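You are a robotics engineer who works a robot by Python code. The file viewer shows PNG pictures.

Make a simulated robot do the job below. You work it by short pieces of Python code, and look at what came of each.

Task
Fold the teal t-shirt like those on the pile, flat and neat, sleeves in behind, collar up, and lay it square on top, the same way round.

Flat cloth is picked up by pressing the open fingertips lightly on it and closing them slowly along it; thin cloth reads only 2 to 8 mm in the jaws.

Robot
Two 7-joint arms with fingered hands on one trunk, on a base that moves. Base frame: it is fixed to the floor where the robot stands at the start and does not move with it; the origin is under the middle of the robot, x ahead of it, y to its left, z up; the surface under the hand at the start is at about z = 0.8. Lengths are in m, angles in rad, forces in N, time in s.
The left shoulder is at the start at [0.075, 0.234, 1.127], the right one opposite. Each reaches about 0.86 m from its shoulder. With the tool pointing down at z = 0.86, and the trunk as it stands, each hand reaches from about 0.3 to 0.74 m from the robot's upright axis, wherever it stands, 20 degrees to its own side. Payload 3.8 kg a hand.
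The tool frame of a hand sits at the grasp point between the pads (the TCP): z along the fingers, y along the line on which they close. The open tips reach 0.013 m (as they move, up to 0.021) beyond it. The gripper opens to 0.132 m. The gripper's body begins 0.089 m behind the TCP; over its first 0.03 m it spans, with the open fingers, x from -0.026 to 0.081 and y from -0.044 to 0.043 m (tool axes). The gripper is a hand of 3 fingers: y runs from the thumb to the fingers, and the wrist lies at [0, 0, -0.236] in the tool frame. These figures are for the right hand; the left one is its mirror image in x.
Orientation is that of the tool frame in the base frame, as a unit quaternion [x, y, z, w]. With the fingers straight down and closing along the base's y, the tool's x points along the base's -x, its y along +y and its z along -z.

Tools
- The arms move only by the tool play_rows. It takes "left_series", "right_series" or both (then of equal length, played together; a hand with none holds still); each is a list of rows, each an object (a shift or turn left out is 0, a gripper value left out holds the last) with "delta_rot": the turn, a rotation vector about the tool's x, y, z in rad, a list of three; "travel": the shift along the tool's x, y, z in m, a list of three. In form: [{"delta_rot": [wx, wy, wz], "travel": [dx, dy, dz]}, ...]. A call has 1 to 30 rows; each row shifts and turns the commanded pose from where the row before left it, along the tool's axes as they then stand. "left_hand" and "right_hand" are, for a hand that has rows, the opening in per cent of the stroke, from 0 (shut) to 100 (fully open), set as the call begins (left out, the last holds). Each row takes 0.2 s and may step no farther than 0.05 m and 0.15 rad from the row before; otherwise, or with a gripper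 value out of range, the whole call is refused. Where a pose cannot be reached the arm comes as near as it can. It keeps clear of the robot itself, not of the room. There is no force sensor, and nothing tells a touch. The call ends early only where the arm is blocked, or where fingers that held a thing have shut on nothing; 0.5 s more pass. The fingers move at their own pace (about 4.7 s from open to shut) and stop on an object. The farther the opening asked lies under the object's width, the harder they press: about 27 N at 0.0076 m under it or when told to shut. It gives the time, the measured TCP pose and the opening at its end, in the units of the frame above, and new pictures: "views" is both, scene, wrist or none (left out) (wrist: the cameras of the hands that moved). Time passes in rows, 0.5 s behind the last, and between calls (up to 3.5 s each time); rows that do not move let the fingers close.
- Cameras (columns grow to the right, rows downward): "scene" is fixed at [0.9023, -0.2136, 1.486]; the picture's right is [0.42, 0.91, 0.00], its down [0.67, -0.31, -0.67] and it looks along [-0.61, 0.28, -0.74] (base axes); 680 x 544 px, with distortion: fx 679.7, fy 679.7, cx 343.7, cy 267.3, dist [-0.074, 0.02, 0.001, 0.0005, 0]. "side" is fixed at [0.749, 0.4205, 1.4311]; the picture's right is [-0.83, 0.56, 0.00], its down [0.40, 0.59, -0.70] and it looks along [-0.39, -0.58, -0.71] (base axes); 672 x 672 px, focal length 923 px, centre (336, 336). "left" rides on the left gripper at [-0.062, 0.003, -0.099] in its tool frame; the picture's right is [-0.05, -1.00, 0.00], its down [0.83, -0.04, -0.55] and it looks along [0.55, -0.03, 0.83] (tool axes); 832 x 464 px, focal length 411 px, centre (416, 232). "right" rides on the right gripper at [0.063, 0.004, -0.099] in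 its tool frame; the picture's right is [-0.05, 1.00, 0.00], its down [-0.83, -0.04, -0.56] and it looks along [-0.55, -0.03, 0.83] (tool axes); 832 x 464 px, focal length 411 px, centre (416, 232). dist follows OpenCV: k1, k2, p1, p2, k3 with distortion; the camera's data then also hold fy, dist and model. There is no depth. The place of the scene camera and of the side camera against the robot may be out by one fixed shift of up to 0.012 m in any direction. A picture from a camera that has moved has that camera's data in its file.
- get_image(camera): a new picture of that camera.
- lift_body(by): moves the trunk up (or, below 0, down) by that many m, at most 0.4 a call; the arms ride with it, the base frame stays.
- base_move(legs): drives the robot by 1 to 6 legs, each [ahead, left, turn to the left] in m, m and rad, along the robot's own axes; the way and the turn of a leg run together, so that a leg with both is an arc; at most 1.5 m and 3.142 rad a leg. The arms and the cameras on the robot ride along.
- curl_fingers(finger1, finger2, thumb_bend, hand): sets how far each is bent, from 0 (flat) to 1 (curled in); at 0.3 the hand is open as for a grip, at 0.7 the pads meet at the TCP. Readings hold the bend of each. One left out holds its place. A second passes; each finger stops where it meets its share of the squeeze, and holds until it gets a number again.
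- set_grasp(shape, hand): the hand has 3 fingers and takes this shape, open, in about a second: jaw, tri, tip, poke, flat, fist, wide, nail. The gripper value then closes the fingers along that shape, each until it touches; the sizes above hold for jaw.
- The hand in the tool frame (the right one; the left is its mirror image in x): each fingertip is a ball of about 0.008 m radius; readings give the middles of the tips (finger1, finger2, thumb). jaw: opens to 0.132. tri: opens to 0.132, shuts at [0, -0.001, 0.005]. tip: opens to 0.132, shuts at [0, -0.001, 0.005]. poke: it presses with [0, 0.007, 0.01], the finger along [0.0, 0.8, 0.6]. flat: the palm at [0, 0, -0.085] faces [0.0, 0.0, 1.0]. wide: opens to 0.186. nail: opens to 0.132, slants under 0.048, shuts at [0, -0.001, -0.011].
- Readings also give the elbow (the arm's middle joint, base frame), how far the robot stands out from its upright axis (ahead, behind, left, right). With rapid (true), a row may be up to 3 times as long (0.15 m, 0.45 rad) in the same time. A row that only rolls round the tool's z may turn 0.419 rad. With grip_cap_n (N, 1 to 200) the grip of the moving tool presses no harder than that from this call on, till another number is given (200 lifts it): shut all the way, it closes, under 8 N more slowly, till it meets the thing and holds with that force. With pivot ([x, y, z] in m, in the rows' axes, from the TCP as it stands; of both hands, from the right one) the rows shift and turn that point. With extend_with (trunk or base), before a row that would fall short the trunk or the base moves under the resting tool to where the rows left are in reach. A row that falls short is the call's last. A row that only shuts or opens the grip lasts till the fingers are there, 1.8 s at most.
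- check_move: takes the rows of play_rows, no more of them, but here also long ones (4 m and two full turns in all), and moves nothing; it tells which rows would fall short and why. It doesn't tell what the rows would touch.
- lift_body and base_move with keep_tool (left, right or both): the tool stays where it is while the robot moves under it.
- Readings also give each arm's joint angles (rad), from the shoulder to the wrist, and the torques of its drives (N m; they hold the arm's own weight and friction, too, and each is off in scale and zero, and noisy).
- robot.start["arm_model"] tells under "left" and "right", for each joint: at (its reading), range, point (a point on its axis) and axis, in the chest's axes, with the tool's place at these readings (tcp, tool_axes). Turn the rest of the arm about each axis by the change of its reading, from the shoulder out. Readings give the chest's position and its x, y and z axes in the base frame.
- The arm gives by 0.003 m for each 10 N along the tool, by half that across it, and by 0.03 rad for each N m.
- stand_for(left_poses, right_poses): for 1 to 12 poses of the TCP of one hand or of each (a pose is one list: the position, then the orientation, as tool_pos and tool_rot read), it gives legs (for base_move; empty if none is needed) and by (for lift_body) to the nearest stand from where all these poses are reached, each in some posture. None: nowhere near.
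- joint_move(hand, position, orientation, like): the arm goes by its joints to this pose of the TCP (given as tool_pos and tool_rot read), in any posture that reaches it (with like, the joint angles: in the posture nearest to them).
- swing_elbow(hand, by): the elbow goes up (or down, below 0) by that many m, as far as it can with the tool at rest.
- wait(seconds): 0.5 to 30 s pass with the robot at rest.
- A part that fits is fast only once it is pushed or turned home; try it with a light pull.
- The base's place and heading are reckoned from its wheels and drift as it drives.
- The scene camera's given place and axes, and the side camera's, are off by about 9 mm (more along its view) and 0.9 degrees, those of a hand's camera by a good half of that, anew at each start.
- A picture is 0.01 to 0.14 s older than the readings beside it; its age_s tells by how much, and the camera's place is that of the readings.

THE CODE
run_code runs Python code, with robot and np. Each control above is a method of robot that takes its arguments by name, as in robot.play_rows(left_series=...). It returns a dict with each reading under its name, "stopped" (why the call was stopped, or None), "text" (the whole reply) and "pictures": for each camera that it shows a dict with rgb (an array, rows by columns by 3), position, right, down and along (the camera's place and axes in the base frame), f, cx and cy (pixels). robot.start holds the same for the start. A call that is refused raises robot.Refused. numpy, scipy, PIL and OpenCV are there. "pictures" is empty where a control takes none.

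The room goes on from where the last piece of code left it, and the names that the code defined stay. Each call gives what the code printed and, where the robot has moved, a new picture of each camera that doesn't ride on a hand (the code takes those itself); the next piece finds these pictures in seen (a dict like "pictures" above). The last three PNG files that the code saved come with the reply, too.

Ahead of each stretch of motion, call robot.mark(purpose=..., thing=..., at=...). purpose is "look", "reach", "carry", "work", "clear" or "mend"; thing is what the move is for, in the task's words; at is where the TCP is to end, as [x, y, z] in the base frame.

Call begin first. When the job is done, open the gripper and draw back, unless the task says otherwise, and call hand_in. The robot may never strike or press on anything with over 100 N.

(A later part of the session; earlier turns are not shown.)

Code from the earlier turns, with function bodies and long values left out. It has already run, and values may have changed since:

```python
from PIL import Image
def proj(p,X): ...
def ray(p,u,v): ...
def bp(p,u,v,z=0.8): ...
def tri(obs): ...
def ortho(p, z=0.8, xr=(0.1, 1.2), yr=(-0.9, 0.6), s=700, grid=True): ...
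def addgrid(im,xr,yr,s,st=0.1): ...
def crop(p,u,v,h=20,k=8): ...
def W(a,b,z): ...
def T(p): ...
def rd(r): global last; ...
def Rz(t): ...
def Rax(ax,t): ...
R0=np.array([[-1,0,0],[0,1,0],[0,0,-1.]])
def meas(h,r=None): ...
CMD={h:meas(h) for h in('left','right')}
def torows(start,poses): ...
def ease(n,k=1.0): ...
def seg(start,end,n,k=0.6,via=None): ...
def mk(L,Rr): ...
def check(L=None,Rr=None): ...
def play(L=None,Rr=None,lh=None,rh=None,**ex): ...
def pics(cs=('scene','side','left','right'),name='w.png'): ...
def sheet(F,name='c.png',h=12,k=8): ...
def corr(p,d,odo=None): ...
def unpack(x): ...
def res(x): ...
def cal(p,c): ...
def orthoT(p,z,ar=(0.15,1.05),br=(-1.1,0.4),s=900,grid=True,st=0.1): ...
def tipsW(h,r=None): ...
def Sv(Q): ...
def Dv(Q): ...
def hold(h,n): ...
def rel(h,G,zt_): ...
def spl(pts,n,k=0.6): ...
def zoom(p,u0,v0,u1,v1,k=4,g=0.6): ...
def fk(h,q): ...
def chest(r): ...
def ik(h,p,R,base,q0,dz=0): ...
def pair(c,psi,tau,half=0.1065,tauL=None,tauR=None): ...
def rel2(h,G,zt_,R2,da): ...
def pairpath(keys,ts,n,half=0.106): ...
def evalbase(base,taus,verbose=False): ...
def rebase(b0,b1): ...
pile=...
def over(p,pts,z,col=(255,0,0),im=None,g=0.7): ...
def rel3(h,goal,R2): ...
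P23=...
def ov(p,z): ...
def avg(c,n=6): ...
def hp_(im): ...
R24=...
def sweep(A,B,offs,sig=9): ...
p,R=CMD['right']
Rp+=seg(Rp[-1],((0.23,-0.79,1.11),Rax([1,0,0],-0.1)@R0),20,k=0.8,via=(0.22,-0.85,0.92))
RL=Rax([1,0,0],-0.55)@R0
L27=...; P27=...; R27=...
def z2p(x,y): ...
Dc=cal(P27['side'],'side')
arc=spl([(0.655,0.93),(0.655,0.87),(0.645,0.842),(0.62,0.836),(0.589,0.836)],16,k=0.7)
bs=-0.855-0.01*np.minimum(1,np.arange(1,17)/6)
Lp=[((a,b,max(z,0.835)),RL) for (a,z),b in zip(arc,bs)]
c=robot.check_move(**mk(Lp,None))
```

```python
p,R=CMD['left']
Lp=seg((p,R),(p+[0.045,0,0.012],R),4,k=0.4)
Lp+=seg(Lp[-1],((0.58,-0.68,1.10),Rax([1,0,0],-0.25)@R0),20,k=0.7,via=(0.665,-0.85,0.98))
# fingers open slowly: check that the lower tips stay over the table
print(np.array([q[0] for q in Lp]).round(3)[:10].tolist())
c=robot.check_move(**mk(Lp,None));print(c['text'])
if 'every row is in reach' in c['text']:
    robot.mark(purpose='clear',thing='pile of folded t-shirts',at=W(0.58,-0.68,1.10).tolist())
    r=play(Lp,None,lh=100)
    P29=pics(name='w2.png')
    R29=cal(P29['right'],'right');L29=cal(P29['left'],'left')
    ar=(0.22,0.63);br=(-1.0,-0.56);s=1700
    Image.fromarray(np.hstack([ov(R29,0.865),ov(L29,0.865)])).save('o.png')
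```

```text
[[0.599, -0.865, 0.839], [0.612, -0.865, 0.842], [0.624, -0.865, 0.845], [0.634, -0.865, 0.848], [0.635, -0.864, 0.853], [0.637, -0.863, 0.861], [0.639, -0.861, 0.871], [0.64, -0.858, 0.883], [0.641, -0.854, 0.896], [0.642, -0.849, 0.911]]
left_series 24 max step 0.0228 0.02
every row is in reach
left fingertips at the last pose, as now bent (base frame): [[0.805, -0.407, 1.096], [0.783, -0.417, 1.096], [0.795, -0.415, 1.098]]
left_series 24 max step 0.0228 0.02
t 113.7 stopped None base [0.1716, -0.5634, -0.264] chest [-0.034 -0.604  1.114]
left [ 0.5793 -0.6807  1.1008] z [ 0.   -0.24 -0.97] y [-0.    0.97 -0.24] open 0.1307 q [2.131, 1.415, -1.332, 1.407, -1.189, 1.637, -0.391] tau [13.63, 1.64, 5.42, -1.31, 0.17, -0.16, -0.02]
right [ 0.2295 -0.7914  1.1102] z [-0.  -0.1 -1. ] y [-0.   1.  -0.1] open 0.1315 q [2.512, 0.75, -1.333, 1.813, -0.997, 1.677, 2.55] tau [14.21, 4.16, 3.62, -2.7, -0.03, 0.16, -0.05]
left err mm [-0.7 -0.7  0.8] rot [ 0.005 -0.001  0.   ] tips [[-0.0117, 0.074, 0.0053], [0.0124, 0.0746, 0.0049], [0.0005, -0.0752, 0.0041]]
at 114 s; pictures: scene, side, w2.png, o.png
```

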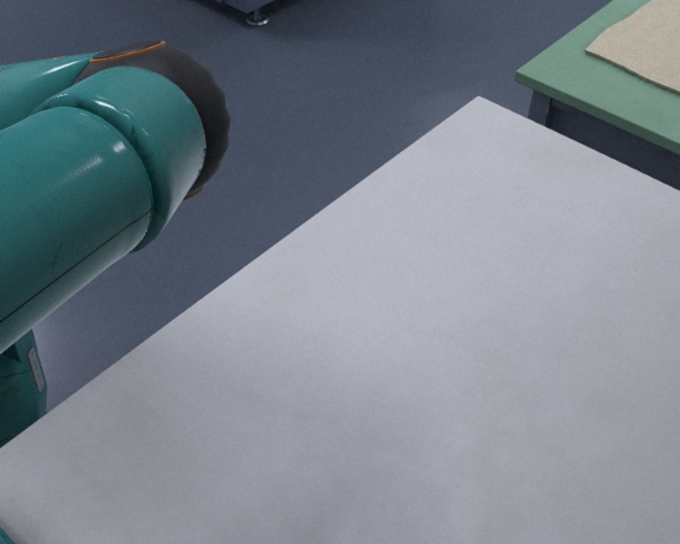

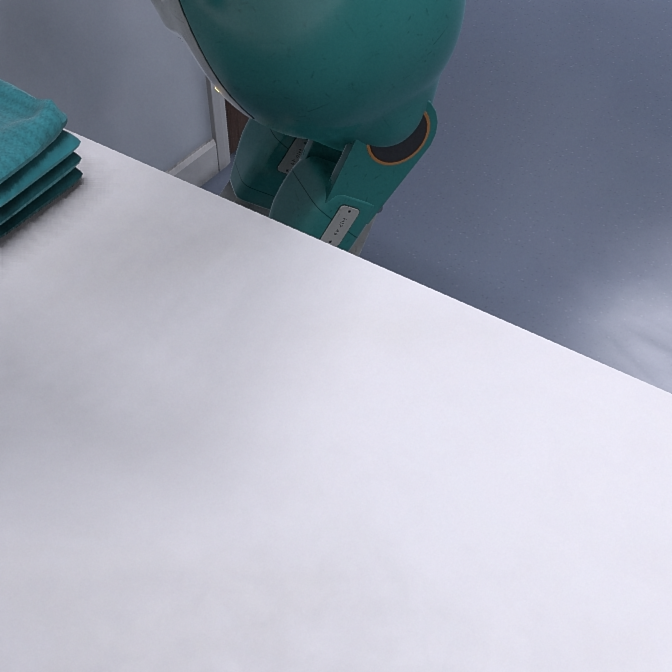

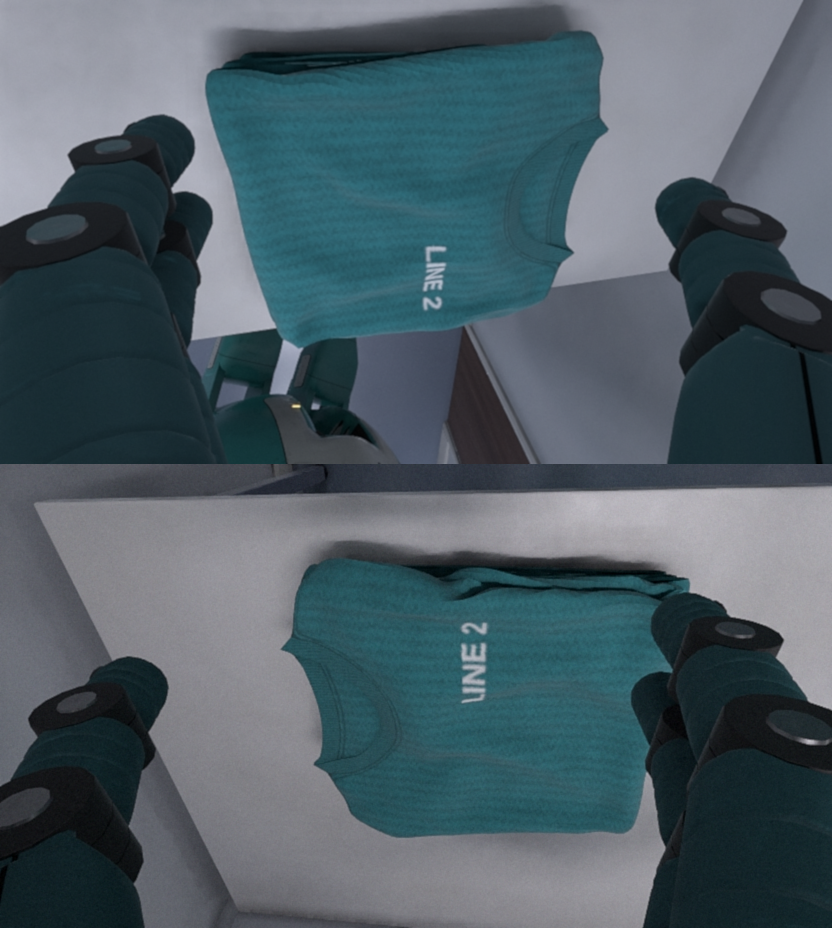

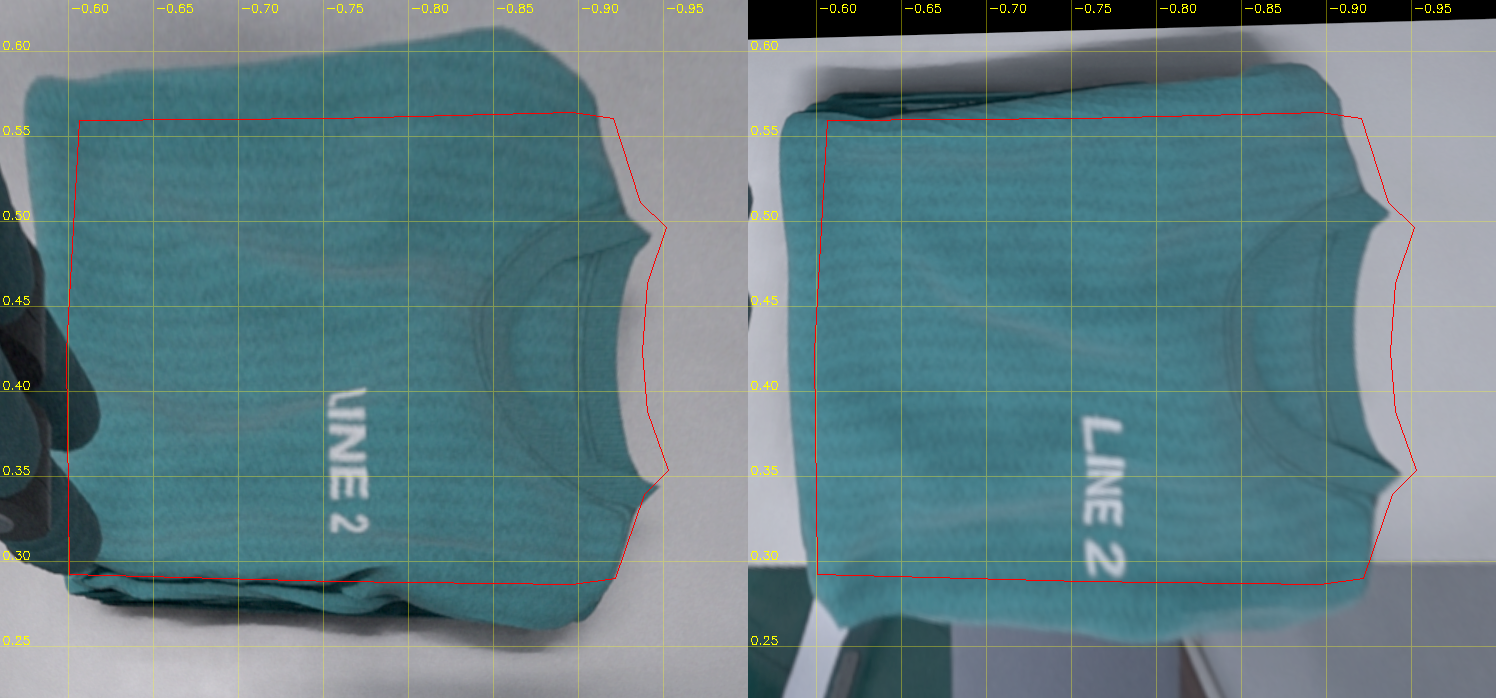

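Request:
hand_in()

```text
Handed in.
```

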